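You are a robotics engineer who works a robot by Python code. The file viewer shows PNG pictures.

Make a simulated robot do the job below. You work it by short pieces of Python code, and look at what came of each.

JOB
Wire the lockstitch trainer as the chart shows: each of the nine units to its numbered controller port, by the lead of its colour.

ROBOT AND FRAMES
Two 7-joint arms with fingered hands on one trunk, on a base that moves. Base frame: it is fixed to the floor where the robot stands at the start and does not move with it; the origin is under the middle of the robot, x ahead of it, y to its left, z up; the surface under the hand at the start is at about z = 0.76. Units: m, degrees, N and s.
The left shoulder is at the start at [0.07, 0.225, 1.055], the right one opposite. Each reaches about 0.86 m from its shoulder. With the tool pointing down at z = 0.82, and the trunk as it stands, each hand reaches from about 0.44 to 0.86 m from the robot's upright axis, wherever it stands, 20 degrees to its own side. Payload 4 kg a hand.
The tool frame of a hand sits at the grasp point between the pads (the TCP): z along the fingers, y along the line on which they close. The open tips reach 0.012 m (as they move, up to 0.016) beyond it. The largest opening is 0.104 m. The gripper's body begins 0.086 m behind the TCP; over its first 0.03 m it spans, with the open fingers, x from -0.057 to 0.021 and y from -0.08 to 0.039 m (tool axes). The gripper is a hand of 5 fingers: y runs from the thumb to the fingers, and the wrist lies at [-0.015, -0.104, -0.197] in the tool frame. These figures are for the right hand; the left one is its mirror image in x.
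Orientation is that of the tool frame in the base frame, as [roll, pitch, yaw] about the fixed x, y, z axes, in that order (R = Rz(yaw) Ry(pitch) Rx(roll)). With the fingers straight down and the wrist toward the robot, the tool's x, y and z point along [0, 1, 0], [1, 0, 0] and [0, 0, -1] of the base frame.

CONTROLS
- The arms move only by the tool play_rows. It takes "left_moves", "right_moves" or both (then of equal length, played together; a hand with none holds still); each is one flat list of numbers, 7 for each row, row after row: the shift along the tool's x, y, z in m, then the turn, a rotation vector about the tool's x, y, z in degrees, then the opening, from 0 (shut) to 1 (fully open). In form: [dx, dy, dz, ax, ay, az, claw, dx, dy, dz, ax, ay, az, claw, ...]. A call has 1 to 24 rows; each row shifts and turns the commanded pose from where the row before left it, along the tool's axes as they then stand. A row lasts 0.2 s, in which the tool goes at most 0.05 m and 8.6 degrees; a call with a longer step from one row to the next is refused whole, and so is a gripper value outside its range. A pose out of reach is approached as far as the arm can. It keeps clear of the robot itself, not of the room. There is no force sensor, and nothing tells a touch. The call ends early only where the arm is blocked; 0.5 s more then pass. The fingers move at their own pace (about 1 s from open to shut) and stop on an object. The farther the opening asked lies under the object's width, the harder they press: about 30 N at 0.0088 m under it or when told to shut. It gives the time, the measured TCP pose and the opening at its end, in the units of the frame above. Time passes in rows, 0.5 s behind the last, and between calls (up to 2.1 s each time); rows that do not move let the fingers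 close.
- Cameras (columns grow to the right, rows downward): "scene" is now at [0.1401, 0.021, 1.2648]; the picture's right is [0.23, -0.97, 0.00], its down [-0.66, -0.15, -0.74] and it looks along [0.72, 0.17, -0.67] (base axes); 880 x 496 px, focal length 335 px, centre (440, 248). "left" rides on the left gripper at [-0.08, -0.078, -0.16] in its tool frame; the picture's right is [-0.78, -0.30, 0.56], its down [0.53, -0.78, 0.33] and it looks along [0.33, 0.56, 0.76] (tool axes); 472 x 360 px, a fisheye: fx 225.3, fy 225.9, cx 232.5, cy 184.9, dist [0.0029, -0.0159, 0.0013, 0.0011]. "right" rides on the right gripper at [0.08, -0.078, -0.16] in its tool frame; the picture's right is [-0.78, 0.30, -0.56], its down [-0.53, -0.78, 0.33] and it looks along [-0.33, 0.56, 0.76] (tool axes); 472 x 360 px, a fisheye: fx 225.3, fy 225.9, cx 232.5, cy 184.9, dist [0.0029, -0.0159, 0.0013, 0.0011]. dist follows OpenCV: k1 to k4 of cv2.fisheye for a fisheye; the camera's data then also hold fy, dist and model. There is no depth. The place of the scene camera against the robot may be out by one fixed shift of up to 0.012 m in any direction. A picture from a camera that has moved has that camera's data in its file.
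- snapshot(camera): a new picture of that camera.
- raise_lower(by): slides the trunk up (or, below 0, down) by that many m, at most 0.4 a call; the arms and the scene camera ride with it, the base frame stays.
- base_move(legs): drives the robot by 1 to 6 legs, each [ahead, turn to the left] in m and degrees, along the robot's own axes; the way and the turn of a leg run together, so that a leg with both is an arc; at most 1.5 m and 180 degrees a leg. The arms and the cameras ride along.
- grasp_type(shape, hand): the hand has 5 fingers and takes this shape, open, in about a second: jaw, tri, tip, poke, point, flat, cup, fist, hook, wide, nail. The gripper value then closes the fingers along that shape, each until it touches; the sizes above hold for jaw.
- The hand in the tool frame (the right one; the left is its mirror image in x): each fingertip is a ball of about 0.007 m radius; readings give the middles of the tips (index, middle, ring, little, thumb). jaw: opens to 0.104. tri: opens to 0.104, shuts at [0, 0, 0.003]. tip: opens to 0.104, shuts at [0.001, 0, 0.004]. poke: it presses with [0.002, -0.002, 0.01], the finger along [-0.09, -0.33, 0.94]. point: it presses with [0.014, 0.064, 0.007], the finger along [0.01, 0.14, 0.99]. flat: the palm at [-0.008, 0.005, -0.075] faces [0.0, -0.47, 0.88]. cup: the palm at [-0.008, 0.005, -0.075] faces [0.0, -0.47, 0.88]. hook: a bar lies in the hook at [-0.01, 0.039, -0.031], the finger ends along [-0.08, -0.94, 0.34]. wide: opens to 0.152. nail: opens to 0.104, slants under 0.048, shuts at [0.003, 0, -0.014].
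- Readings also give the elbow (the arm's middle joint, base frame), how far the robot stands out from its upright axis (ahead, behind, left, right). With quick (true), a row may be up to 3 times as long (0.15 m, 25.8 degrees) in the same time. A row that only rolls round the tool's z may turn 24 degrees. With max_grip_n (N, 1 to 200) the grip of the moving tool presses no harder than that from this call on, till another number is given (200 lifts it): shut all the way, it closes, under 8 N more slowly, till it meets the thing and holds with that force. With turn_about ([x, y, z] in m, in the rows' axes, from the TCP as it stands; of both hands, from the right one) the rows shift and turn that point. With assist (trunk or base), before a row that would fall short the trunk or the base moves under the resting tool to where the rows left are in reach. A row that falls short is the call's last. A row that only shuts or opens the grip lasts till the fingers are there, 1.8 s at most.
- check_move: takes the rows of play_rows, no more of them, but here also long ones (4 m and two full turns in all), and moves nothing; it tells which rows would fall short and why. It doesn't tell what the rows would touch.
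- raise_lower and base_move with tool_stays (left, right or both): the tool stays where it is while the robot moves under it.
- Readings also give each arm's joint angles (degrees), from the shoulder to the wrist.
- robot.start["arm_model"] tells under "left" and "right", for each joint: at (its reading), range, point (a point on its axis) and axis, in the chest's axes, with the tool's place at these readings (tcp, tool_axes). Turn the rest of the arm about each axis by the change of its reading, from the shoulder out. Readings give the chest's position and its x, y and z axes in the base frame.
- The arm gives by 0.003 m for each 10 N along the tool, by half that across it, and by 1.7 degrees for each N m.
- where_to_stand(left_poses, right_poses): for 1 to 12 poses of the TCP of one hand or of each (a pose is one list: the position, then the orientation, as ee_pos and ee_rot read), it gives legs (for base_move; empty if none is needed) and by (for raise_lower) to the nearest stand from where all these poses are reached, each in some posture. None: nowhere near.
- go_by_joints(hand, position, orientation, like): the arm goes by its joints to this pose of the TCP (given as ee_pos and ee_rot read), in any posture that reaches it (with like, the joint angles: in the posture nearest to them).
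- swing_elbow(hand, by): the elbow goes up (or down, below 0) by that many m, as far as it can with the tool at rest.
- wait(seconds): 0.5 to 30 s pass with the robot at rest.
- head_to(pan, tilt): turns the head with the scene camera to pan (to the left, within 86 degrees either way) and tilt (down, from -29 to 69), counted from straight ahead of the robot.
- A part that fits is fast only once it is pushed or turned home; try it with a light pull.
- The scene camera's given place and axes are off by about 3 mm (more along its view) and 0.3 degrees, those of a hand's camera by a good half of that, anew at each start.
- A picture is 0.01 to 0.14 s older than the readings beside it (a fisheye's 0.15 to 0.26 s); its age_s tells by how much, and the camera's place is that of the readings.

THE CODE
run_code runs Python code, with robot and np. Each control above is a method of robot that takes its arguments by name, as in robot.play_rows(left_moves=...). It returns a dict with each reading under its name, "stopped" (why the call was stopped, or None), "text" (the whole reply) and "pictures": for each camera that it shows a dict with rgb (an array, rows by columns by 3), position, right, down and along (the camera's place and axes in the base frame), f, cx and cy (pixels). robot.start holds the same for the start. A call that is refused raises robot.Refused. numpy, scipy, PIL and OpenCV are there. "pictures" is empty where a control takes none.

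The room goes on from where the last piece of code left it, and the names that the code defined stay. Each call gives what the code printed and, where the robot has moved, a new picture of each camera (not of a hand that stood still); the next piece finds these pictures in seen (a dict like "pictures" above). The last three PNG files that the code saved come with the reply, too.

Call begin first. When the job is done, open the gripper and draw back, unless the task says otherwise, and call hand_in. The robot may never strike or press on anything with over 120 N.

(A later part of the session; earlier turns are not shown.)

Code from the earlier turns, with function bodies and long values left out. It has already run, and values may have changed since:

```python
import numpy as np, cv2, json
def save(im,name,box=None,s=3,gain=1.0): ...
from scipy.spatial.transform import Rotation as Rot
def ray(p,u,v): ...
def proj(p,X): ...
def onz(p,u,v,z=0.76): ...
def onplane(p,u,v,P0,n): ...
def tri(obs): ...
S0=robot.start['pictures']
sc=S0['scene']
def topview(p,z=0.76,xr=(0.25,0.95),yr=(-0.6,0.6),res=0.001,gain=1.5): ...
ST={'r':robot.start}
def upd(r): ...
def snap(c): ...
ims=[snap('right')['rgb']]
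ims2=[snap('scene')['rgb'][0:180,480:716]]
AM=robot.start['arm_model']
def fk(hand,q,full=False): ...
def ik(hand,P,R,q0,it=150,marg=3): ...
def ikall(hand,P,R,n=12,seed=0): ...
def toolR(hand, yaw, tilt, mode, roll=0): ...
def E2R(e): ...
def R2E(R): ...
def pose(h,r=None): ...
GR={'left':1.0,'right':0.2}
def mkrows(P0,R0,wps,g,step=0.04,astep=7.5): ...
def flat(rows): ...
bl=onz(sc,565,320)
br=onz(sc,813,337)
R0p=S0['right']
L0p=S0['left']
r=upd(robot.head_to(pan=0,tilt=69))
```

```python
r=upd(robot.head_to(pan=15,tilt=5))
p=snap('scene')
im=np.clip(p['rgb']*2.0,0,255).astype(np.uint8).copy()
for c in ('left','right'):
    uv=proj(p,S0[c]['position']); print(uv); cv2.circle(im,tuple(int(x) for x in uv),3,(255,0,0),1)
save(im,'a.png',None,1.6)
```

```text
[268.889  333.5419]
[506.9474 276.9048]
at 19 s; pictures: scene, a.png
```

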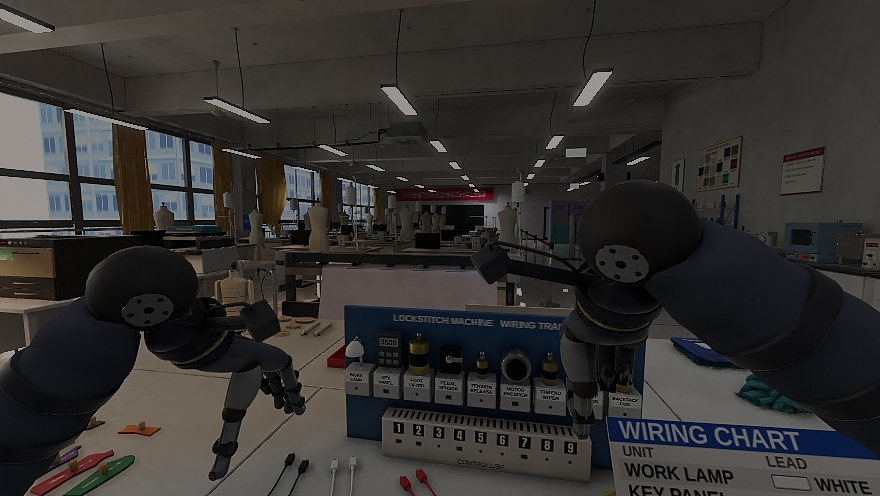

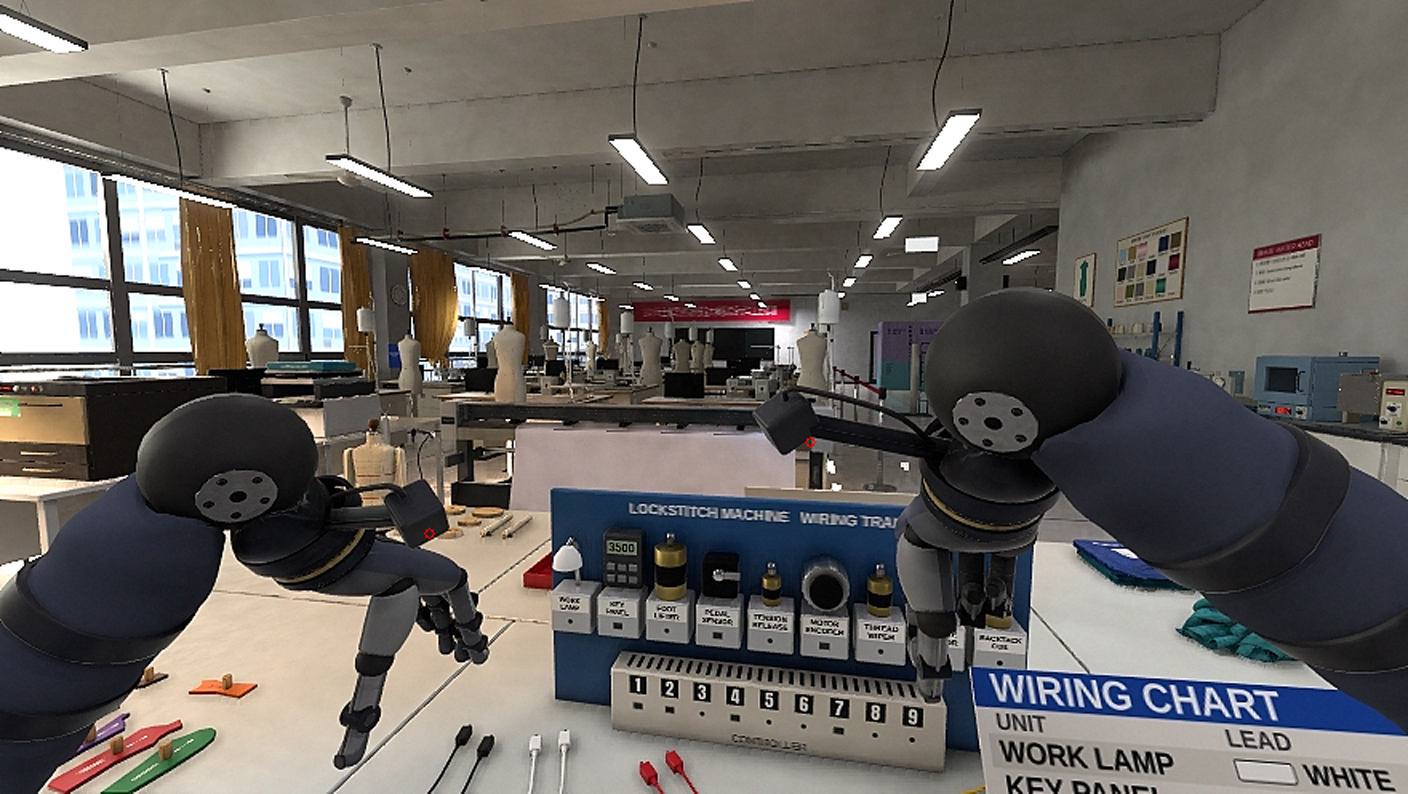

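```python
for h in ('left','right'):
    P,R,pts,axs=fk(h,np.zeros(7),True); print(h,P,'\n',R,'\n',pts,'\n',axs)
r=robot.check_move(right_moves=[0,0,-0.02,0,0,0,0.2]); print(r)
r=robot.where_to_stand(right_poses=[[0.82,0.3,0.81]+list(R2E(toolR('right',4,35,1))),[0.85,-0.15,0.93]+list(R2E(toolR('right',4,35,1))),[0.82,0.41,0.93]+list(R2E(toolR('right',4,35,1)))]); print(r)
```

```text
left [ 0.0347  0.21   -0.8601] 
 [[-0.0001  0.7988 -0.6016]
 [ 1.      0.0002  0.0001]
 [ 0.0001 -0.6016 -0.7988]] 
 [[ 0.0698  0.1549  0.0001]
 [ 0.0698  0.2249  0.0001]
 [ 0.0698  0.2249 -0.0988]
 [ 0.0899  0.2249 -0.3299]
 [ 0.07    0.2249 -0.4291]
 [ 0.07    0.225  -0.6398]
 [ 0.07    0.225  -0.6948]] 
 [[ 0.     -1.     -0.0001]
 [ 1.     -0.      0.0001]
 [-0.0002 -0.0001  1.    ]
 [ 0.0001 -1.     -0.0001]
 [-0.0002 -0.0001  1.    ]
 [ 0.0001 -1.     -0.0002]
 [-0.0002 -0.0002  1.    ]]
right [ 0.0349 -0.21   -0.8602] 
 [[ 0.0002  0.7989 -0.6015]
 [ 1.     -0.0001  0.0003]
 [ 0.0002 -0.6015 -0.7989]] 
 [[ 0.0698 -0.1551  0.0001]
 [ 0.0697 -0.2251  0.0001]
 [ 0.0697 -0.2252 -0.0989]
 [ 0.0899 -0.2251 -0.3299]
 [ 0.0699 -0.2251 -0.4291]
 [ 0.0701 -0.225  -0.6398]
 [ 0.0701 -0.225  -0.6948]] 
 [[ 0.     -1.     -0.0001]
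 [-1.      0.     -0.0002]
 [ 0.0003  0.0002 -1.    ]
 [-0.0001 -1.     -0.0002]
 [ 0.0003  0.0002 -1.    ]
 [-0.0002 -1.     -0.0003]
 [ 0.0004  0.0002 -1.    ]]
{'stopped': None, 'text': 'every row is in reach\nright fingertips at the last pose, as now bent (base frame): [[0.529, -0.036, 1.137], [0.508, -0.044, 1.188], [0.505, -0.061, 1.196], [0.504, -0.072, 1.203], [0.494, -0.036, 1.138]]', 'every row is in reach': '', 'right fingertips at the last pose, as now bent (base frame)': [[0.529, -0.036, 1.137], [0.508, -0.044, 1.188], [0.505, -0.061, 1.196], [0.504, -0.072, 1.203], [0.494, -0.036, 1.138]], 'pictures': {}}
{'stopped': None, 'text': 'legs: [[0.0, 53.1], [0.375, 0.0], [0.0, -23.1]]\nby: 0.0', 'legs': [[0.0, 53.1], [0.375, 0.0], [0.0, -23.1]], 'by': 0.0, 'pictures': {}}
at 19 s; pictures: scene
```

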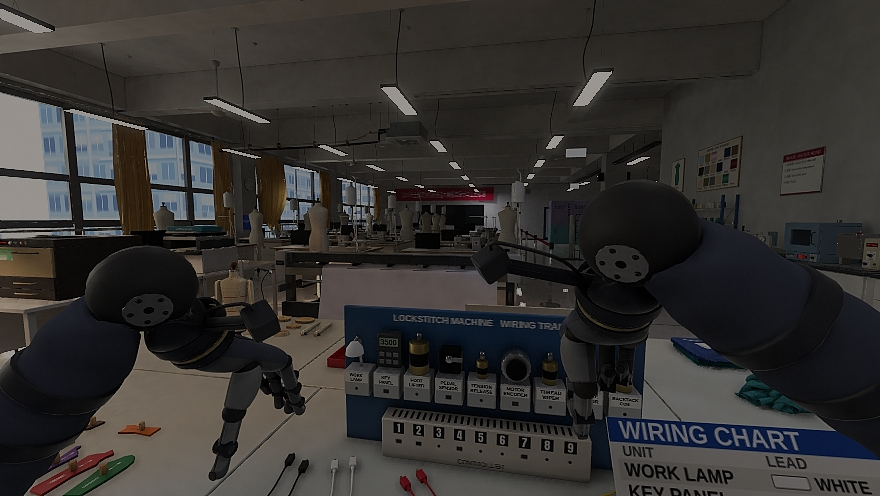

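```python
SH={'left':np.array([0.0698,0.225,0]),'right':np.array([0.0698,-0.225,0])}
RT0=np.array([[0,0.7988,-0.6015],[1,0,0],[0,-0.6015,-0.7988]])
WT={'right':np.array([-0.015,-0.1045,-0.1972]),'left':np.array([0.015,-0.1045,-0.1972])}
RNG=np.array(AM['right']['range'])
def Ry(a): return np.array([[np.cos(a),0,np.sin(a)],[0,1,0],[-np.sin(a),0,np.cos(a)]])
def Rz(a): return np.array([[np.cos(a),-np.sin(a),0],[np.sin(a),np.cos(a),0],[0,0,1]])
PH=np.radians(np.arange(-180,180,4.))
def aik(h,P,R,PH=PH):
    """chest-frame pose -> (Q[n,2,7], margin[n,2], elbow[n,3], W)"""
    W=P+R@WT[h]; v=W-SH[h]; d=np.linalg.norm(v)
    u=np.array([0.02,0,-0.33]); f=np.array([-0.02,0,-0.31]); lu,lf=np.linalg.norm(u),np.linalg.norm(f)
    c=(d*d-lu*lu-lf*lf)/(2*lu*lf)
    if abs(c)>1: return None
    q4=np.arccos(c)+np.arctan2(0.02,0.33)+np.arctan2(0.02,0.31)
    E=Ry(-q4); w0=u+E@f
    def frame(a,b):
        a=a/np.linalg.norm(a); b=b-a*(a@b); b/=np.linalg.norm(b); return np.c_[a,b,np.cross(a,b)]
    F0=frame(w0,u); F1=frame(v,np.array([0,0,-1.]))
    s=1 if h=='left' else -1
    Rs=Rot.from_rotvec(np.outer(PH*s,v/d)).as_matrix()@(F1@F0.T)
    e=Rot.from_matrix(Rs).as_euler('YXZ')
    q1,q2,q3=-e[:,0],s*e[:,1],s*e[:,2]
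    Rw=np.transpose(Rs@E,(0,2,1))@(R@RT0.T)
    e=Rot.from_matrix(Rw).as_euler('ZYZ')
    wrap=lambda a:(a+np.pi)%(2*np.pi)-np.pi
    A=np.c_[q1,q2,q3,np.full(len(PH),q4),s*e[:,0],-e[:,1],s*e[:,2]]
    B=A.copy(); B[:,4]=wrap(A[:,4]+np.pi); B[:,5]=-A[:,5]; B[:,6]=wrap(A[:,6]+np.pi)
    Q=np.degrees(np.stack([A,B],1))
    M=np.minimum(Q-RNG[:,0],RNG[:,1]-Q).min(-1)
    return Q,M,SH[h]+Rs@u,W
import warnings; warnings.filterwarnings('ignore')
def tochest(P,R,st):
    x,y,hd,z=st; C=Rz(np.radians(hd)); return C.T@(np.array(P)-[x,y,z]),C.T@R
def best(h,P,R,st,br=0,zmin=0.88):
    o=aik(h,*tochest(P,R,st))
    if o is None: return -99,None,None
    Q,M,El,W=o; M=M[:,br].copy(); M=np.minimum(M,Q[:,br,3]-20); M[El[:,2]+st[3]<zmin]=-50
    i=M.argmax(); return M[i],Q[i,br],Rz(np.radians(st[2]))@El[i]+[st[0],st[1],st[3]]
P,R=fk('right',AM['right']['at']); Q,M,El,W=aik('right',P,R); i=np.abs(Q[:,0]-AM['right']['at']).sum(1).argmin(); print(Q[i,0])
P,R=fk('left',AM['left']['at']); Q,M,El,W=aik('left',P,R); i=np.abs(Q[:,0]-AM['left']['at']).sum(1).argmin(); print(Q[i,0])
T=[[0.82,0.306,0.81],[0.85,-0.073,0.81],[0.815,0.41,0.93],[0.85,-0.17,0.93],[0.70,0.306,0.85],[0.72,0.41,0.93],[0.72,-0.07,0.85]]
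res=[]
for x in (0.1,0.15,0.2):
  for y in (0,0.15,0.3,0.4,0.5,0.6):
    for hd in (-30,-15,0,15,30,45):
      for z in (1.055,1.15,1.25,1.32):
        ms=[best('right',p,toolR('right',4,35,1),(x,y,hd,z))[0] for p in T]
        res.append((min(ms),x,y,hd,z,np.round(ms)))
res.sort(key=lambda a:-a[0])
for a in res[:25]: print(a)
```

```text
[ 103.0249   16.4708  -56.9283   95.0793   66.9757 -115.8265   66.498 ]
[  75.6828   58.491   -25.8816  115.4565   73.9004 -114.8963   39.1177]
(np.float64(18.382240921775946), 0.1, 0.3, 45, 1.32, array([32., 42., 21., 52., 23., 18., 37.]))
(np.float64(17.744619040249884), 0.1, 0.4, 45, 1.32, array([37., 26., 25., 30., 28., 18., 39.]))
(np.float64(17.38680000490635), 0.2, 0.5, 30, 1.32, array([37., 34., 21., 34., 29., 17., 39.]))
(np.float64(16.92766465258854), 0.15, 0.5, 30, 1.32, array([40., 17., 24., 17., 32., 20., 45.]))
(np.float64(16.864799215686133), 0.1, 0.4, 30, 1.32, array([34., 23., 22., 31., 26., 17., 47.]))
(np.float64(16.766224278803463), 0.15, 0.4, 30, 1.32, array([34., 40., 19., 46., 25., 17., 41.]))
(np.float64(16.518269311328922), 0.2, 0.5, 15, 1.32, array([36., 29., 20., 32., 31., 17., 48.]))
(np.float64(16.41981676009314), 0.15, 0.3, 45, 1.32, array([30., 48., 18., 50., 20., 16., 31.]))
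(np.float64(16.350173738898732), 0.2, 0.5, 45, 1.32, array([37., 29., 22., 25., 24., 16., 36.]))
(np.float64(16.02945174346567), 0.1, 0.3, 45, 1.25, array([28., 54., 18., 53., 17., 16., 36.]))
(np.float64(16.00682688030838), 0.15, 0.4, 15, 1.32, array([27., 31., 17., 41., 24., 16., 53.]))
(np.float64(15.51280812999477), 0.15, 0.15, 45, 1.32, array([20., 43., 16., 41., 20., 16., 32.]))
(np.float64(15.473209101312975), 0.15, 0.4, 45, 1.32, array([34., 41., 21., 44., 25., 15., 33.]))
(np.float64(15.450086143485066), 0.15, 0.5, 15, 1.25, array([33., 31., 18., 27., 26., 15., 55.]))
(np.float64(15.058594625070185), 0.2, 0.5, 15, 1.25, array([31., 46., 15., 43., 24., 15., 47.]))
(np.float64(15.039916864508996), 0.1, 0.4, 30, 1.25, array([31., 41., 18., 42., 22., 15., 47.]))
(np.float64(14.96686188334931), 0.15, 0.3, 30, 1.32, array([26., 51., 15., 52., 19., 18., 40.]))
(np.float64(14.899973962922411), 0.1, 0.4, 45, 1.25, array([33., 43., 21., 41., 23., 15., 39.]))
(np.float64(14.870427970153273), 0.15, 0.5, 30, 1.25, array([34., 37., 19., 30., 24., 15., 45.]))
(np.float64(14.690765024086957), 0.2, 0.4, 30, 1.32, array([31., 52., 17., 55., 23., 15., 35.]))
(np.float64(14.688340426635467), 0.15, 0.4, 30, 1.25, array([28., 54., 15., 54., 20., 16., 39.]))
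(np.float64(14.67438837673123), 0.2, 0.3, 45, 1.32, array([26., 42., 18., 43., 18., 15., 25.]))
(np.float64(14.301869124998285), 0.2, 0.4, 15, 1.32, array([28., 46., 14., 54., 22., 17., 45.]))
(np.float64(13.8917396068084), 0.2, 0.4, 30, 1.25, array([26., 51., 16., 50., 18., 14., 32.]))
(np.float64(13.766462799989284), 0.15, 0.5, 45, 1.25, array([35., 34., 21., 23., 17., 14., 41.]))
at 19 s; pictures: none, as the robot has not moved
```

```python
r=upd(robot.raise_lower(by=0.18))
r=upd(robot.base_move(legs=[[0.14,0]]))
r=upd(robot.head_to(pan=0,tilt=50))
print(r['text'])
```

```text
clock: 24.7
left_ee_pos: [0.6022, 0.3221, 1.2501]
left_ee_rot: [-179.9, 0.0, 89.8]
left_grip_width: 0.1037
left_shape: jaw
left_fingertips: [[-0.006, 0.0586, 0.0031], [0.0107, 0.0594, 0.0037], [0.0282, 0.0604, -0.0004], [0.0427, 0.0571, -0.0189], [-0.0006, -0.0591, 0.0019]]
left_joint angles: [75.9, 58.2, -25.7, 115.2, 73.8, -115.3, 39.0]
left_elbow: [0.3888, 0.4996, 1.2065]
right_ee_pos: [0.6488, -0.0356, 1.2999]
right_ee_rot: [-179.9, 0.0, 89.9]
right_grip_width: 0.0226
right_shape: tip
right_fingertips: [[0.0001, 0.0168, 0.0037], [-0.0076, -0.0038, -0.0463], [-0.0247, -0.0068, -0.0545], [-0.0363, -0.0075, -0.0619], [0.0007, -0.018, 0.003]]
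right_joint angles: [103.9, 16.7, -57.8, 94.7, 67.9, -115.2, 66.7]
right_elbow: [0.5168, -0.3061, 1.316]
trunk travel left (down, up): [-0.728, 0.212]
robot x, y, heading: [0.139, -0.0011, -0.0]
stands out: [0.556, 0.27, 0.582, 0.377]
chest position: [0.1381, -0.0007, 1.2335]
chest axes: [[1.0, -0.0016, -0.0002], [0.0016, 1.0, -0.0002], [0.0002, 0.0002, 1.0]]
head pan, tilt: [0.1, 49.9]
at 25 s; pictures: scene, right, left
```

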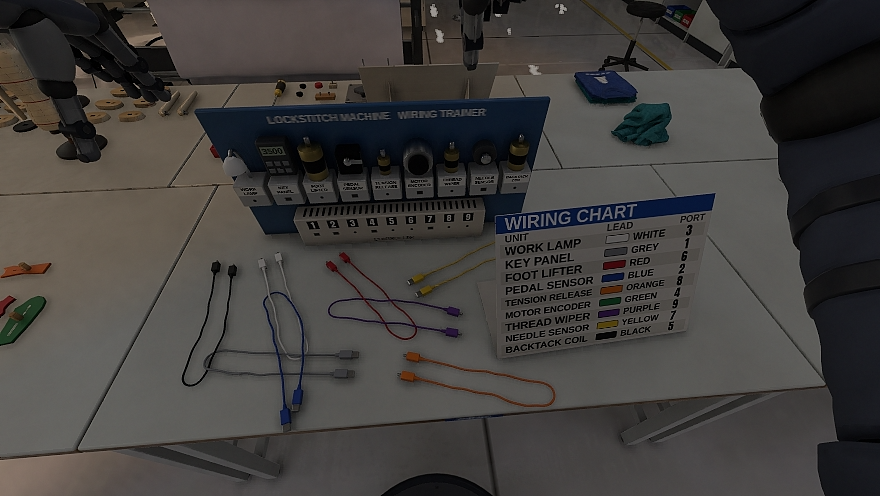

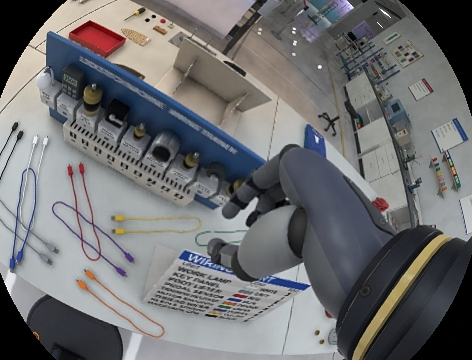

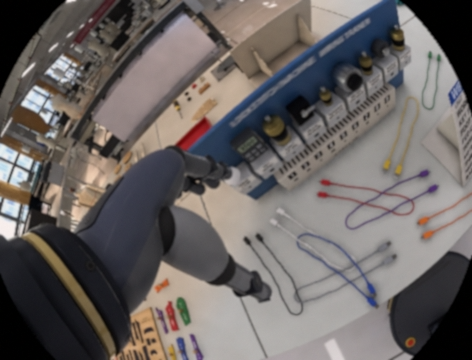

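```python
CAMT={h:(lambda P,R,p:(R.T@(p['position']-P),R.T@np.c_[p['right'],p['down'],p['along']]))(*pose(h,robot.start),S0[h]) for h in ('left','right')}
for h in CAMT:
    P,R=pose(h); p=seen[h]; print(CAMT[h][0],R.T@(p['position']-P)); print(CAMT[h][1],'\n',R.T@np.c_[p['right'],p['down'],p['along']])
def stand():
    r=ST['r']; c=r['chest position']; a=r['chest axes'][0]
    return (c[0],c[1],np.degrees(np.arctan2(r['chest axes'][1][0],r['chest axes'][0][0]))*SGN,c[2])
SGN=-1
PY=3.8; PN=np.array([np.cos(np.radians(PY)),np.sin(np.radians(PY)),0]); PL=np.array([-PN[1],PN[0],0]); UP=np.array([0,0,1.])
P5=np.array([0.855,0.117,0.809])
def boxd(X,c,A,hs):
    q=np.abs((X-c)@A)-hs
    return np.linalg.norm(np.maximum(q,0),axis=-1)+np.minimum(q.max(-1),0)
AP=np.c_[PN,PL,UP]
cb=np.array([0.573,-0.327,0.76]); ct=np.array([0.718,-0.303,1.025]); cu=(ct-cb)/np.linalg.norm(ct-cb); cl=np.array([-0.143,0.99,0]); cl-=cu*(cl@cu); cl/=np.linalg.norm(cl)
OBS={'table':(P5+PN*0.0+UP*(0.70-0.809),AP,np.array([0.44,1.5,0.06])),
     'ctl':(P5+PN*0.03+UP*0.0,AP,np.array([0.03,0.235,0.055])),
     'units':(P5+PN*0.025+UP*0.185,AP,np.array([0.04,0.335,0.085])),
     'lamp':(P5+PL*0.30+UP*0.21-PN*0.01,AP,np.array([0.03,0.03,0.035])),
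     'board':(P5+PN*0.06+UP*0.14,AP,np.array([0.012,0.365,0.19])),
     'chart':((cb+ct)/2,np.c_[np.cross(cl,cu),cl,cu],np.array([0.006,0.215,0.155]))}
HS=np.array([[0,0.017,0.003,0.008],[0,-0.018,0.003,0.008],[0.003,0.035,-0.03,0.011],[0.006,0.03,-0.07,0.016],[0,-0.035,-0.03,0.012],[0.003,-0.045,-0.07,0.02],
 [-0.012,0.025,-0.022,0.01],[-0.028,0.02,-0.026,0.009],[-0.046,0.016,-0.038,0.009],[-0.04,0.01,-0.075,0.018],[-0.015,-0.01,-0.10,0.04],[-0.015,-0.06,-0.14,0.042],[-0.015,-0.1045,-0.197,0.048],[0.085,-0.087,-0.172,0.022],[0.04,-0.08,-0.16,0.015]])
def spheres(h,P,R,E=None,Sh=None):
    H=HS.copy()
    if h=='left': H[:,0]*=-1
    X=P+H[:,:3]@R.T; rad=H[:,3]
    if E is not None:
        W=P+R@WT[h]; t=np.linspace(0,1,7)[1:,None]
        X=np.vstack([X,W+(E-W)*t]); rad=np.r_[rad,np.linspace(0.045,0.06,6)]
        if Sh is not None: X=np.vstack([X,E+(Sh-E)*t[:4]]); rad=np.r_[rad,[0.06]*4]
    return X,rad
def clear(h,P,R,E=None,Sh=None,skip=0):
    X,rad=spheres(h,P,R,E,Sh); b=(9,None,None)
    for n,(c,A,hs) in OBS.items():
        d=boxd(X,c,A,hs)-rad; d[:skip]=9; i=d.argmin()
        if d[i]<b[0]: b=(round(float(d[i]),3),n,int(i))
    return b
def toworld(X,st): return Rz(np.radians(st[2]))@X+[st[0],st[1],st[3]]
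def simpath(h,wps,P0=None,R0=None,q=None,st=None,skip=0):
    st=st or stand()
    if P0 is None: P0,R0=pose(h)
    q=np.array(ST['r'][h+'_joint angles'] if q is None else q,float)
    rows=mkrows(P0,R0,wps,0); P,R=P0.copy(),R0.copy(); mm=99; cm=(9,); jump=0
    for r in rows:
        P=P+R@np.array(r[:3]); R=R@Rot.from_rotvec(np.radians(r[3:6])).as_matrix()
        o=aik(h,*tochest(P,R,st))
        if o is None: return dict(ok=False,why='far',P=P)
        Q,M,El,W=o; c=np.linalg.norm(Q-q,axis=-1)+3*np.maximum(0,8-M); i,b=np.unravel_index(c.argmin(),c.shape)
        jump=max(jump,np.abs(Q[i,b]-q).max()); q=Q[i,b]; mm=min(mm,M[i,b])
        cm=min(cm,clear(h,P,R,toworld(El[i],st),toworld(SH[h],st),skip),key=lambda a:a[0])
    return dict(ok=mm>0 and jump<45,margin=round(mm),jump=round(jump),clear=cm,q=np.round(q))
def play(h,rows,**kw):
    for i in range(0,len(rows),24):
        r=upd(robot.play_rows(**{h+'_moves':flat(rows[i:i+24])},**kw))
        if r['stopped']: return r
    return r
def perr(h,P,R):
    p,r=pose(h); return (p-P)*1000,np.degrees(Rot.from_matrix(r@R.T).as_rotvec())
def goto(h,wps,g=None,step=0.04,astep=7.5,quiet=False,**kw):
    if g is not None: GR[h]=g
    r=play(h,mkrows(*pose(h),wps,GR[h],step,astep),**kw)
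    e=perr(h,*wps[-1])
    if not quiet or np.linalg.norm(e[0])>4 or np.linalg.norm(e[1])>2: print(h,'err mm',np.round(e[0],1),'deg',np.round(e[1],1),'q',np.round(r[h+'_joint angles']).astype(int).tolist(),'w',r[h+'_grip_width'])
    return r
def lookpose(h,C,T,roll,pix=None):
    # camera at C, target T appears at the pixel pix
    t,Rc=CAMT[h]; a=np.array(T)-C; a=a/np.linalg.norm(a)
    pix=pix or ((185,140) if h=='right' else (280,140))
    p=dict(S0[h]); p.update(position=np.zeros(3),right=np.array([1.,0,0]),down=np.array([0,1.,0]),along=np.array([0,0,1.]))
    d=ray(p,*pix)[1]
    def fr(a,b): b=b-a*(a@b); b=b/np.linalg.norm(b); return np.c_[a,b,np.cross(a,b)]
    ref=np.array([0,0,-1.]) if abs(a[2])<0.9 else np.array([-1.,0,0])
    Rw=Rot.from_rotvec(a*np.radians(roll)).as_matrix()@fr(a,ref)@fr(d,np.array([0,1.,0])).T
    R=Rw@Rc.T; return np.array(C)-R@t,R
print(stand())
for l in (-0.2,0,0.2):
  for roll in (-90,-60,-30,0,30):
    T=P5+PL*l+UP*0.06; C=T-PN*0.24+UP*0.09
    P,R=lookpose('right',C,T,roll); m,q,E=best('right',P,R,stand())
    print(l,roll,P,round(m),None if q is None else np.round(q),clear('right',P,R,E))
```

```text
[-0.0799 -0.0781 -0.1603] [-0.0807 -0.0784 -0.1606]
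[[-0.776   0.5342  0.3352]
 [-0.2961 -0.778   0.5541]
 [ 0.5568  0.3307  0.762 ]] 
 [[-0.7772  0.5324  0.335 ]
 [-0.2932 -0.7779  0.5558]
 [ 0.5566  0.3338  0.7607]]
[ 0.0805 -0.0773 -0.1612] [ 0.0789 -0.0759 -0.1608]
[[-0.7758 -0.5352 -0.3343]
 [ 0.2969 -0.7771  0.555 ]
 [-0.5569  0.3313  0.7617]] 
 [[-0.777  -0.5329 -0.335 ]
 [ 0.2934 -0.7775  0.5563]
 [-0.5569  0.334   0.7604]]
(0.1381, -0.0007, np.float64(-0.09167316899321426), 1.2335)
-0.2 -90 [ 0.813  -0.1592  0.9306] 49 [ 37.  27. -47.  95.  -4. -54.  -3.] (-0.045, 'chart', 11)
-0.2 -60 [ 0.7991 -0.1686  0.8919] 49 [ 28.  27. -40.  95.  -4. -45.  21.] (-0.047, 'chart', 11)
-0.2 -30 [ 0.7842 -0.1563  0.8545] 51 [ 25.  30. -43.  93. -12. -38.  60.] (-0.041, 'chart', 11)
-0.2 0 [ 0.7723 -0.1256  0.8282] 55 [ 29.  33. -59.  89. -27. -38. 115.] (-0.033, 'chart', 11)
-0.2 30 [ 0.7666 -0.0846  0.8202] 40 [ 15.  17. -38.  85. -36. -31. 129.] (-0.026, 'chart', 11)
0 -90 [0.7998 0.0404 0.9306] 29 [ 65.   6. -90.  79.  -1. -69.  32.] (0.023, 'units', 0)
0 -60 [0.7859 0.0309 0.8919] 35 [ 61.  12. -91.  82.  -6. -65.  65.] (0.036, 'units', 2)
0 -30 [0.771  0.0432 0.8545] 36 [ 54.  13. -89.  81. -15. -62.  97.] (0.049, 'units', 2)
0 0 [0.7591 0.074  0.8282] 32 [ 49.   9. -90.  75. -24. -61. 132.] (0.051, 'table', 1)
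0 30 [0.7533 0.115  0.8202] 21 [ 29.  -2. -63.  66. -47. -50. 149.] (0.033, 'table', 8)
0.2 -90 [0.7865 0.24   0.9306] -17 [ 65. -40. -91.  16.  -0. -52.  33.] (0.023, 'units', 0)
0.2 -60 [0.7726 0.2305 0.8919] -4 [ 60. -27. -90.  37.  -7. -59.  66.] (0.036, 'units', 2)
0.2 -30 [0.7577 0.2428 0.8545] -3 [ 54. -26. -91.  37. -16. -57. 100.] (0.049, 'units', 2)
0.2 0 [0.7458 0.2736 0.8282] -14 [ 48. -37. -92.  15. -28. -48. 141.] (0.051, 'table', 1)
0.2 30 [0.7401 0.3146 0.8202] -99 None (0.033, 'table', 8)
at 25 s; pictures: none, as the robot has not moved
```

```python
for uv in [(430,56),(440,57),(427,109)]: print(onz(seen['left'],*uv,0.767))
VIEWS=[]
def view(h,tag=''):
    p=snap(h); 
    if h!='scene': p['ee']=pose(h)
    p['cam']=h; p['tag']=tag; p['stand']=stand(); p['q']=ST['r'].get(h+'_joint angles'); VIEWS.append(p); return p
for roll in (-90,-45,0,45,90,135,180):
    P,R=lookpose('right',np.array([0.76,-0.25,1.30]),[0.86,-0.42,0.76],roll)
    print(roll,P,simpath('right',[(P,R)]))
```

```text
[ 0.9637 -0.442   0.767 ]
[ 0.9329 -0.4779  0.767 ]
[ 0.8024 -0.2078  0.767 ]
-90 [ 0.827  -0.3702  1.1604] {'ok': False, 'why': 'far', 'P': array([ 0.827 , -0.3702,  1.1604])}
-45 [ 0.7658 -0.3778  1.1514] {'ok': np.True_, 'margin': 6, 'jump': 9, 'clear': (0.113, 'chart', 0), 'q': array([  99.,   35.,  -81.,   53.,   71., -103.,    1.])}
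0 [ 0.7194 -0.3414  1.1314] {'ok': np.True_, 'margin': 8, 'jump': 12, 'clear': (0.084, 'chart', 0), 'q': array([ 100.,   49.,  -85.,   80.,   77., -102.,   60.])}
45 [ 0.7149 -0.2823  1.112 ] {'ok': np.True_, 'margin': 7, 'jump': 12, 'clear': (0.065, 'chart', 0), 'q': array([  96.,   50.,  -82.,   95.,   75., -103.,  118.])}
90 [ 0.755  -0.2352  1.1046] {'ok': np.True_, 'margin': 3, 'jump': 11, 'clear': (0.068, 'chart', 7), 'q': array([  89.,   39.,  -76.,   92.,   67., -108.,  169.])}
135 [ 0.8162 -0.2277  1.1135] {'ok': np.False_, 'margin': -12, 'jump': 13, 'clear': (0.047, 'units', 1), 'q': array([  66.,    8.,  -27.,   74.,    8., -126.,  179.])}
180 [ 0.8627 -0.2641  1.1336] {'ok': np.True_, 'margin': 8, 'jump': 10, 'clear': (0.039, 'units', 7), 'q': array([  94.,   14.,  -79.,   44.,   61., -102., -123.])}
at 25 s; pictures: none, as the robot has not moved
```

```python
for c in ('right','left','scene'): view(c,'high')
P,R=lookpose('right',np.array([0.76,-0.25,1.31]),[0.9,-0.42,0.76],0)
print(simpath('right',[(P,R)]))
r=goto('right',[(P,R)],g=0.2); print(r['right_elbow'],r['chest position'])
p=view('right','green'); save(p['rgb'],'a.png',None,2.5)
t,Rc=CAMT['right']; print(p['position']-(P+R@t), np.degrees(Rot.from_matrix(np.c_[p['right'],p['down'],p['along']]@(R@Rc).T).as_rotvec()))
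```

```text
{'ok': np.True_, 'margin': 9, 'jump': 12, 'clear': (0.094, 'chart', 0), 'q': array([101.,  49., -85.,  80.,  76., -99.,  59.])}
right err mm [ 0.9 -0.5  0.5] deg [0.1 0.3 0. ] q [100, 49, -82, 80, 75, -100, 59] w 0.0226
[0.4367, -0.459, 1.2763] [0.139, -0.001, 1.2326]
[ 0.0022 -0.0008 -0.0008] [ 0.1381  0.1739 -0.0231]
at 27 s; pictures: scene, right, a.png
```

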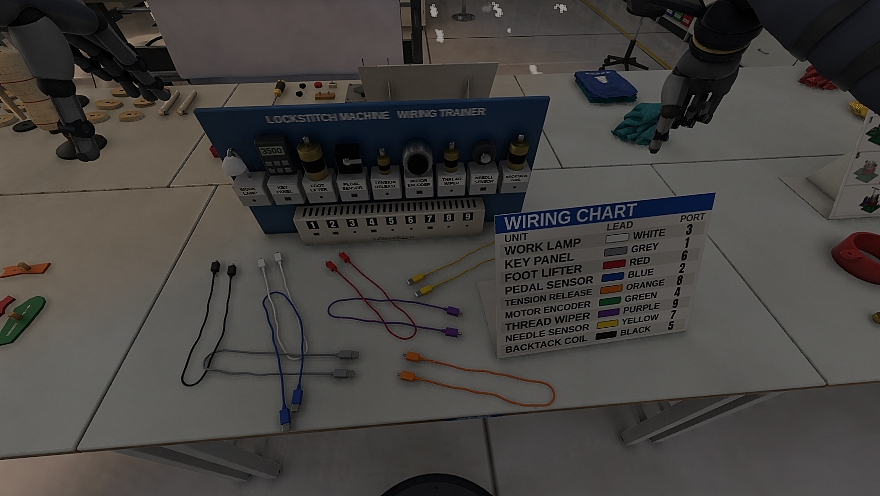

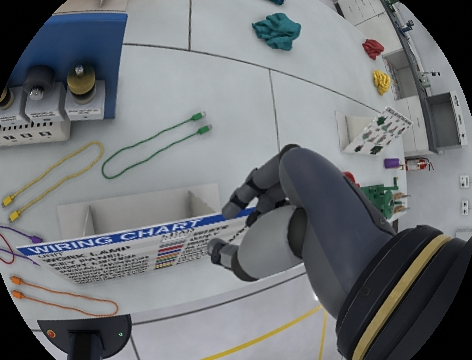

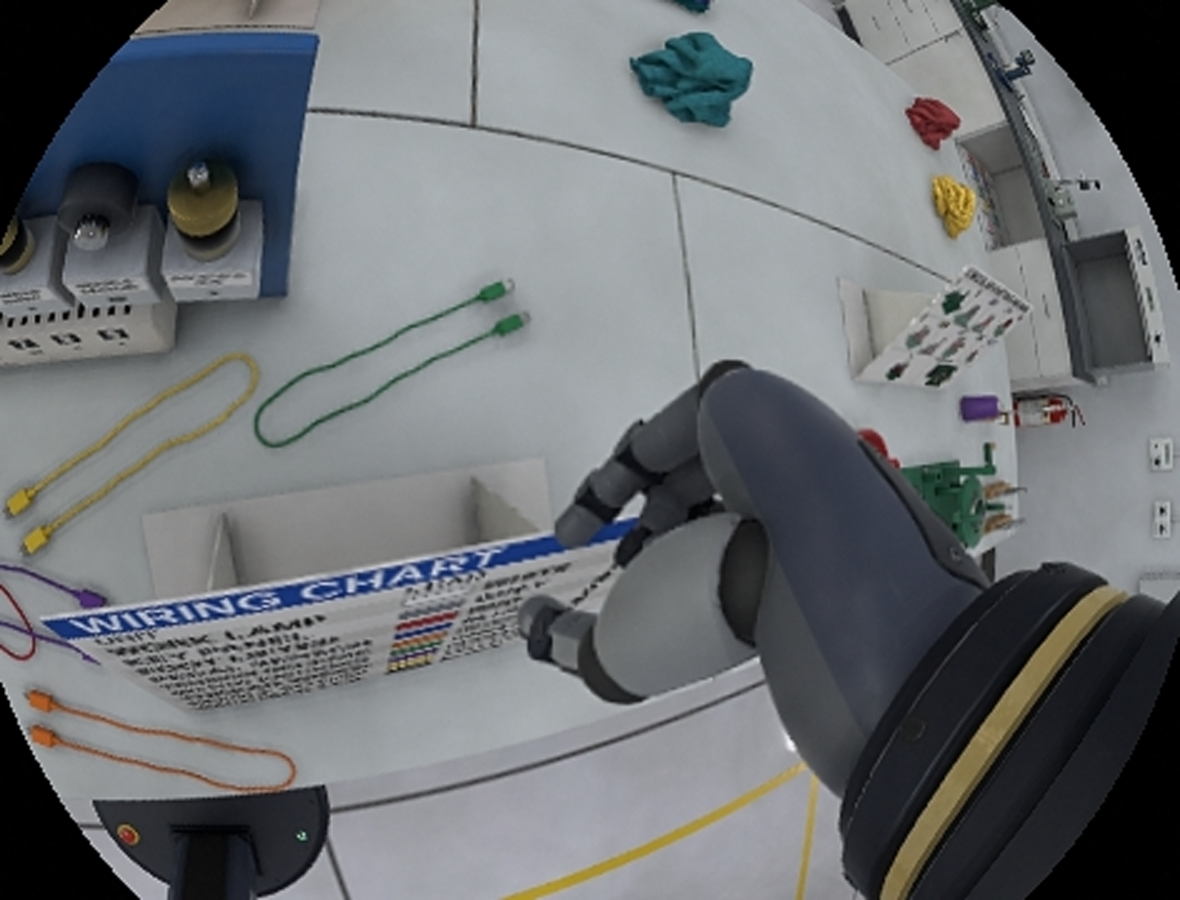

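```python
for uv in [(197,117),(204,130),(104,172),(101,147)]: print(onz(p,*uv,0.767))
print(simpath('left',[(np.array([0.5,0.55,1.25]),pose('left')[1])]))
goto('left',[(np.array([0.5,0.55,1.25]),pose('left')[1])])
def safego(h,wps,cmin=0.025,skip=0,**kw):
    s=simpath(h,wps,skip=skip)
    if not s['ok'] or s['clear'][0]<cmin: print('SKIP',s); return None
    return goto(h,wps,**kw)
T=P5+UP*0.06
P1,R1=lookpose('right',T-PN*0.24+UP*0.09,T,-30)
print(safego('right',[(np.array([0.66,0.03,1.15]),pose('right')[1]),(P1+[-0.03,0,0.1],R1),(P1,R1)]) is not None)
p=view('right','s1'); save(p['rgb'],'a.png',None,3)
print(ST['r']['right_elbow'],ST['r']['chest position'])
```

```text
[ 0.9647 -0.4481  0.767 ]
[ 0.9306 -0.469   0.767 ]
[ 0.8111 -0.2175  0.767 ]
[ 0.869  -0.2067  0.767 ]
{'ok': np.True_, 'margin': 3, 'jump': 29, 'clear': (0.265, 'lamp', 0), 'q': array([  11.,   78.,   47.,   99.,   82., -112.,    1.])}
left err mm [-2.1  1.7  3.5] deg [0. 0. 0.] q [68, 108, -35, 99, 105, -85, -1] w 0.1037
right err mm [ 1.4 -2.5  0.8] deg [-0.1 -0.2 -0.2] q [73, 9, -116, 81, -3, -65, 119] w 0.0227
True
[0.5157, -0.2613, 1.127] [0.1386, -0.0002, 1.2346]
at 34 s; pictures: scene, right, left, a.png
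```

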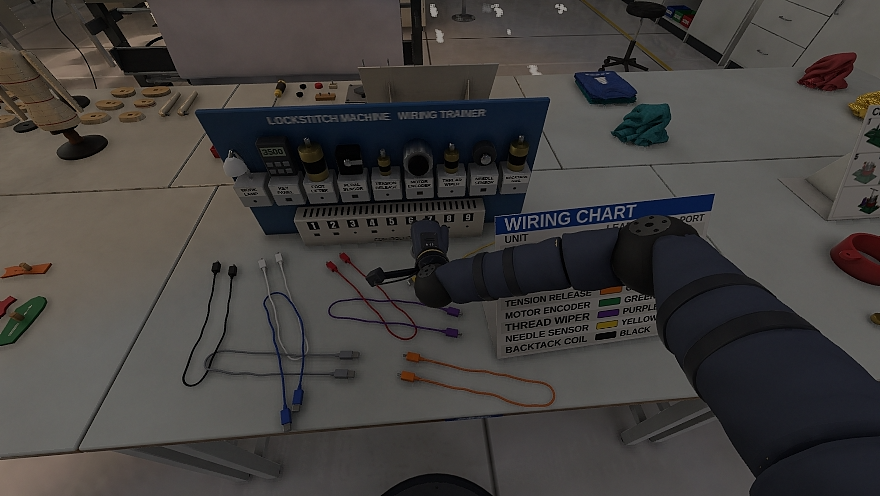

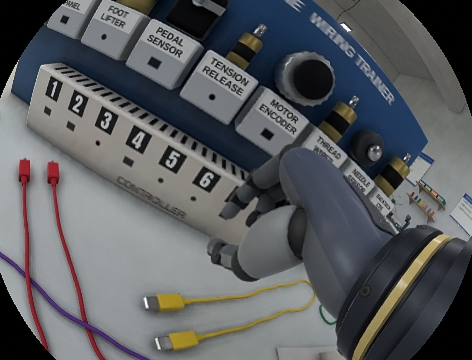

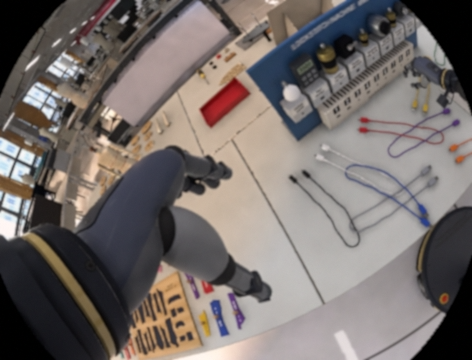

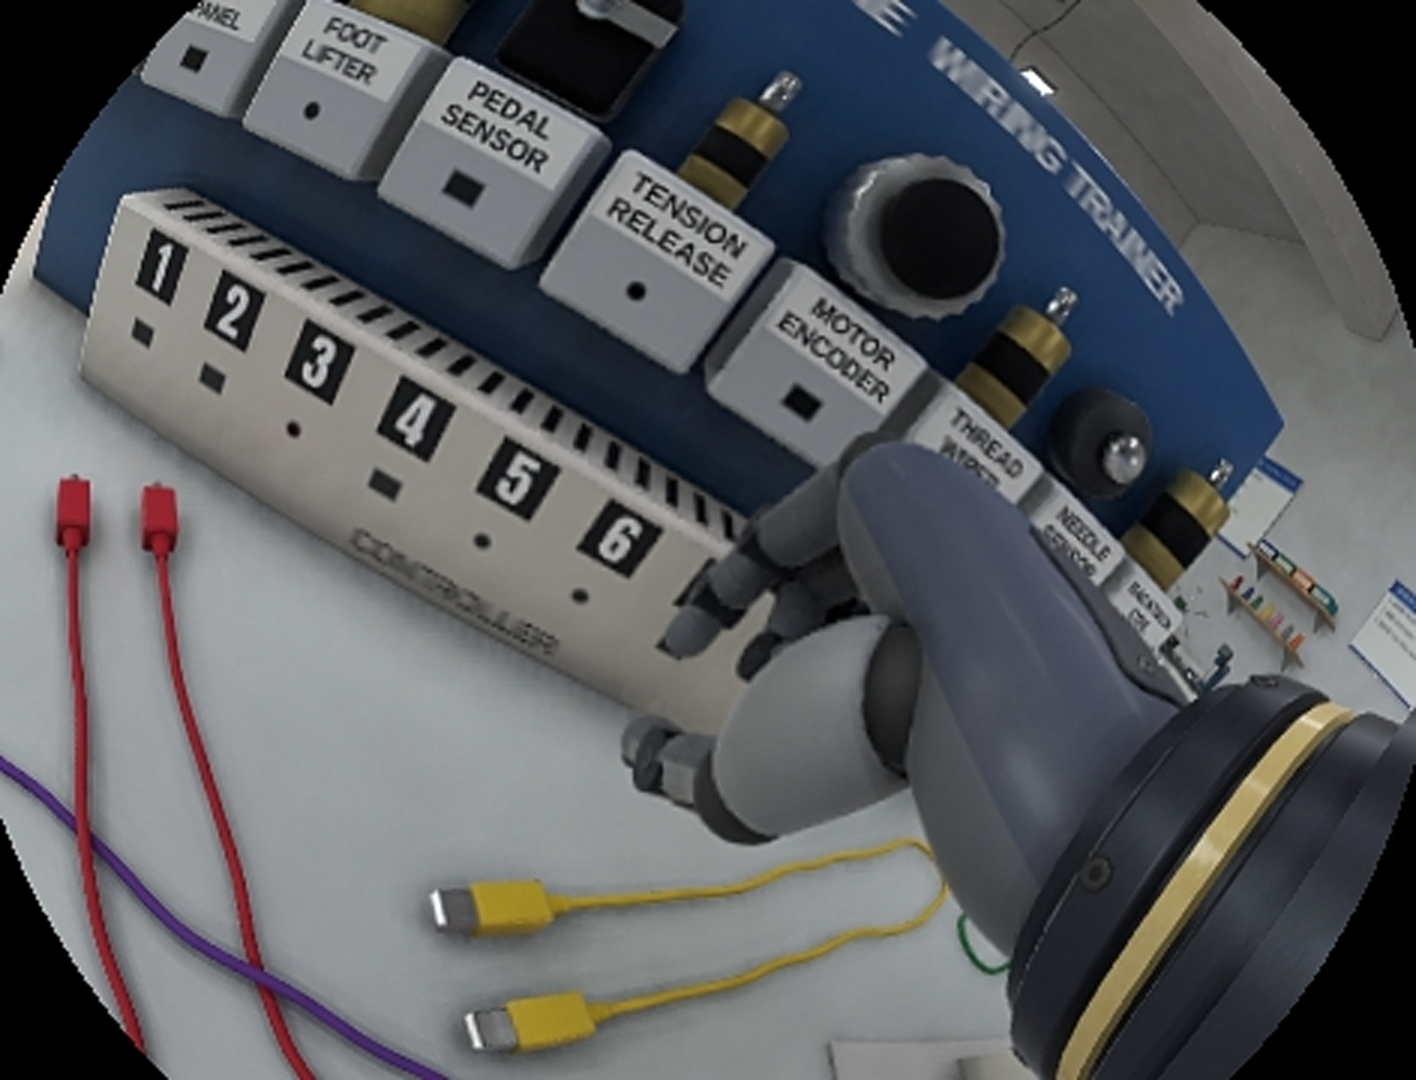

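```python
LOG=[]
def sv(l,dz,back,up,side,roll,tag,h='right'):
    T=P5+PL*l+UP*dz; P,R=lookpose(h,T-PN*back+UP*up+PL*side,T,roll)
    r=safego(h,[(P,R)],cmin=0.03,quiet=True)
    if r is None: return
    upd(robot.wait(seconds=0.5))
    p=view(h,tag); p['cmd']=(P,R); return p
cands=[(0.05,0.06,0.24,0.09,0,-60),(0.0,0.07,0.27,0.08,0.0,-95),(0.08,0.06,0.24,0.08,-0.1,-60),(0.15,0.06,0.22,0.1,-0.12,-30),(0.08,0.06,0.27,0.1,0,0),(-0.05,0.05,0.24,0.12,0.08,0),(-0.12,0.05,0.22,0.14,0.14,-10),(-0.15,0.07,0.22,0.1,0.17,-50),(0,0.04,0.2,0.22,0.03,-40),(0.08,0.04,0.2,0.22,0.0,10),(-0.08,0.04,0.18,0.22,0.12,30),(0.12,0.08,0.3,0.12,-0.05,-80)]
for i,c in enumerate(cands):
    p=sv(*c,'s%d'%(i+2))
    if p is not None: print(i,np.round(perr('right',*p['cmd'])[0],1),np.round(ST['r']['right_joint angles']))
V=[v for v in VIEWS if v['tag'].startswith('s')]
def montage(ims,nc,name,s=1,gain=1):
    ims=list(ims)
    while len(ims)%nc: ims.append(np.zeros_like(ims[0]))
    save(np.vstack([np.hstack(ims[i:i+nc]) for i in range(0,len(ims),nc)]),name,None,s,gain)
montage([v['rgb'] for v in V],4,'a.png',0.8)
```

```text
0 [0.8 2.5 0.7] [  80.   -1. -117.   75.   10.  -66.   87.]
1 [ 0.7 -2.2 -2. ] [  86.    2. -117.   87.   12.  -74.   53.]
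SKIP {'ok': np.True_, 'margin': 27, 'jump': 8, 'clear': (0.019, 'units', 7), 'q': array([  73.,   11., -107.,   76.,   -9.,  -39.,   77.])}
SKIP {'ok': np.True_, 'margin': 25, 'jump': 7, 'clear': (0.015, 'units', 8), 'q': array([ 61.,   3., -90.,  62.,  -3., -26.,  81.])}
4 [-1.5  0.3  1.5] [ 51.  -2. -96.  72. -21. -69. 134.]
5 [ 1.2  1.7 -1.3] [ 48.   4. -89.  78. -16. -84. 134.]
6 [-2.1 -1.   0.8] [ 50.   4. -86.  82. -10. -99. 126.]
7 [-0.5  1.9 -0.3] [  62.    6.  -94.   84.   -1. -107.   92.]
8 [1.5 1.3 1.6] [ 65.   7. -79.  81.  26. -80.  71.]
9 [-2.5 -2.1 -0.5] [ 53.  -3. -76.  77.  11. -76. 116.]
10 [ 1.3 -0.8  0.5] [ 55. -11. -80.  65.   6. -97. 164.]
11 [-0.1  0.1 -1.3] [ 73.   0. -96.  86.   7. -72.  44.]
at 58 s; pictures: scene, right, a.png
```

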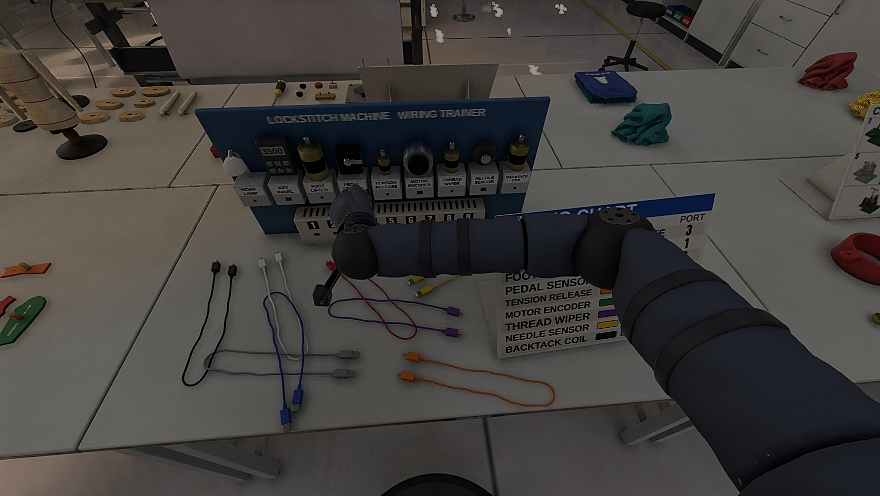

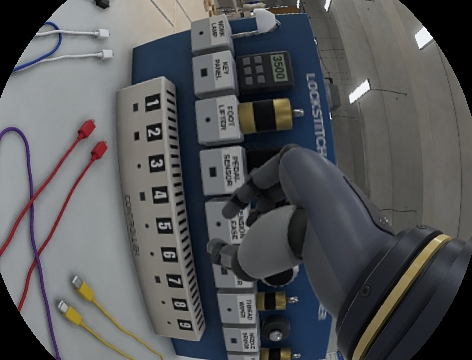

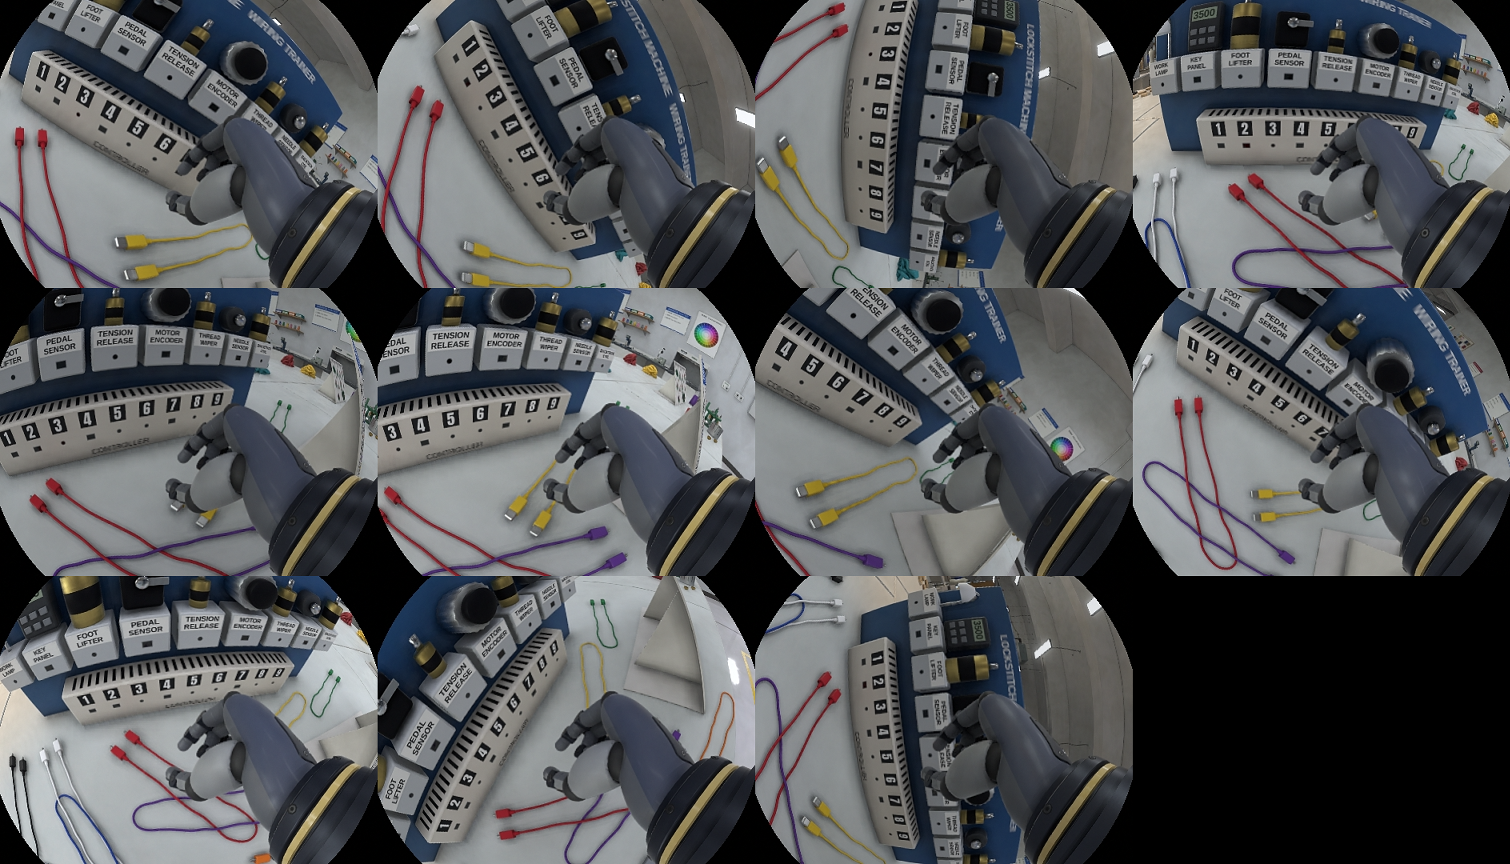

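```python
from scipy import ndimage as ndi
SOCK={}
for i in range(9):
    SOCK['p%d'%(i+1)]=P5+PL*(4-i)*0.0475
    SOCK['u%d'%(i+1)]=P5+PL*(4-i)*0.073+UP*0.122-PN*0.003
RECT={'p1','p2','p4','p7','u2','u4','u6','u8'}
HMASK={}
m=np.zeros((360,472),np.uint8); cv2.fillPoly(m,[np.array([(215,208),(240,175),(280,142),(310,142),(400,215),(472,215),(472,360),(330,360),(325,300),(295,270),(250,287),(203,265),(200,238),(230,228)])],1)
yy,xx=np.mgrid[:360,:472]; m[np.hypot(xx-232.5,yy-184.9)>232]=1; HMASK['right']=m; HMASK['left']=m[:,::-1].copy(); HMASK['scene']=np.zeros((496,880),np.uint8)
def patch(p,C,ex,ey,hx,hy,res):
    a=np.arange(-hx,hx+res/2,res); b=np.arange(-hy,hy+res/2,res)
    G=C+a[None,:,None]*ex+b[:,None,None]*ey
    uv=proj(p,G).astype(np.float32)
    return cv2.remap(p['rgb'],uv[...,0],uv[...,1],cv2.INTER_CUBIC),G,uv
def detect(p,n,rad=0.011,C=None):
    C=SOCK[n] if C is None else C
    res=0.00025
    im,G,uv=patch(p,C,-PL,-UP,0.022,0.02,res)
    c=proj(p,C); H,W=p['rgb'].shape[:2]
    if not(5<c[0]<W-5 and 5<c[1]<H-5) or HMASK[p['cam']][int(c[1]),int(c[0])]: return None
    if (C-p['position'])@p['along']<0: return None
    g=ndi.gaussian_filter(im.astype(float).mean(2),2); bg=np.percentile(g,70)
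    lab,k=ndi.label(g<bg*0.68); bst=None
    A0=(96 if n in RECT else 33)
    for j in range(1,k+1):
        mk=lab==j; A=mk.sum()*res*res*1e6
        if A<A0*0.4 or A>A0*1.9 or mk[0].any() or mk[-1].any() or mk[:,0].any() or mk[:,-1].any(): continue
        d=np.linalg.norm(G[mk].mean(0)-C)
        if d<rad and (bst is None or d<bst[0]): bst=(d,mk)
    if bst is None: return None
    mk=bst[1]; ring=ndi.binary_dilation(mk,iterations=12)&~ndi.binary_dilation(mk,iterations=8); bg=np.median(g[ring]); lo=np.percentile(g[mk],40)
    w=np.clip((bg-g)/(bg-lo)*1.5-0.25,0,1)*ndi.binary_dilation(mk,iterations=6)
    X=(G*w[...,None]).sum((0,1))/w.sum()
    u=proj(p,X)
    if HMASK[p['cam']][int(u[1]),int(u[0])]: return None
    return u,X,w.sum()*res*res*1e6
V=[v for v in VIEWS if v['tag'].startswith('s') and v['cam']=='right']
for it in range(2):
  for v in V: v['det']={n:d for n in SOCK for d in [detect(v,n)] if d is not None}
  for n in sorted(SOCK):
    ob=[(v,*v['det'][n][0]) for v in V if n in v['det']]
    if len(ob)>=2:
        X,e=tri(ob)
        if np.linalg.norm(X-SOCK[n])<0.03: SOCK[n]=X
        if it: print(n,len(ob),X,np.round(AP.T@(X-P5)*1000,1),np.round(np.sqrt(np.mean(np.square(e))),2),np.round(np.median([v['det'][n][2] for v in V if n in v['det']])))
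```

```text
p1 9 [0.8495 0.3098 0.8028] [  7.3 192.8  -6.2] 1.28 134.0
p2 9 [0.8537 0.2613 0.8023] [  8.3 144.1  -6.7] 1.33 131.0
p3 10 [0.858  0.2129 0.8023] [ 9.4 95.5 -6.7] 1.41 42.0
p4 11 [0.8621 0.1644 0.8019] [10.2 46.8 -7.1] 1.37 132.0
p5 10 [0.8672 0.1155 0.8008] [12.1 -2.3 -8.2] 1.41 42.0
p6 10 [0.8719 0.0662 0.7999] [ 13.5 -51.8  -9.1] 1.33 43.0
p7 8 [0.8771 0.0164 0.7988] [  15.4 -101.9  -10.2] 1.39 131.0
p8 8 [ 0.885  -0.0357  0.7957] [  19.8 -154.4  -13.3] 1.17 47.0
p9 5 [ 0.8992 -0.0938  0.7881] [  30.2 -213.3  -20.9] 0.97 41.0
u1 3 [0.8413 0.4137 0.9242] [  6.  297.  115.2] 1.06 42.0
u2 3 [0.8476 0.3389 0.9239] [  7.3 221.9 114.9] 1.2 132.0
u3 9 [0.8525 0.2645 0.9249] [  7.3 147.3 115.9] 1.45 40.0
u4 10 [0.8587 0.1898 0.925 ] [  8.5  72.4 116. ] 1.54 130.0
u5 11 [0.8652 0.1151 0.9245] [ 10.   -2.6 115.5] 1.51 39.0
u6 9 [0.8719 0.0404 0.9247] [ 11.8 -77.5 115.7] 1.23 128.0
u7 7 [ 0.8793 -0.0361  0.924 ] [  14.1 -154.3  115. ] 1.33 40.0
u8 5 [ 0.8956 -0.1214  0.9213] [  24.7 -240.5  112.3] 1.27 115.0
at 58 s; pictures: none, as the robot has not moved
```

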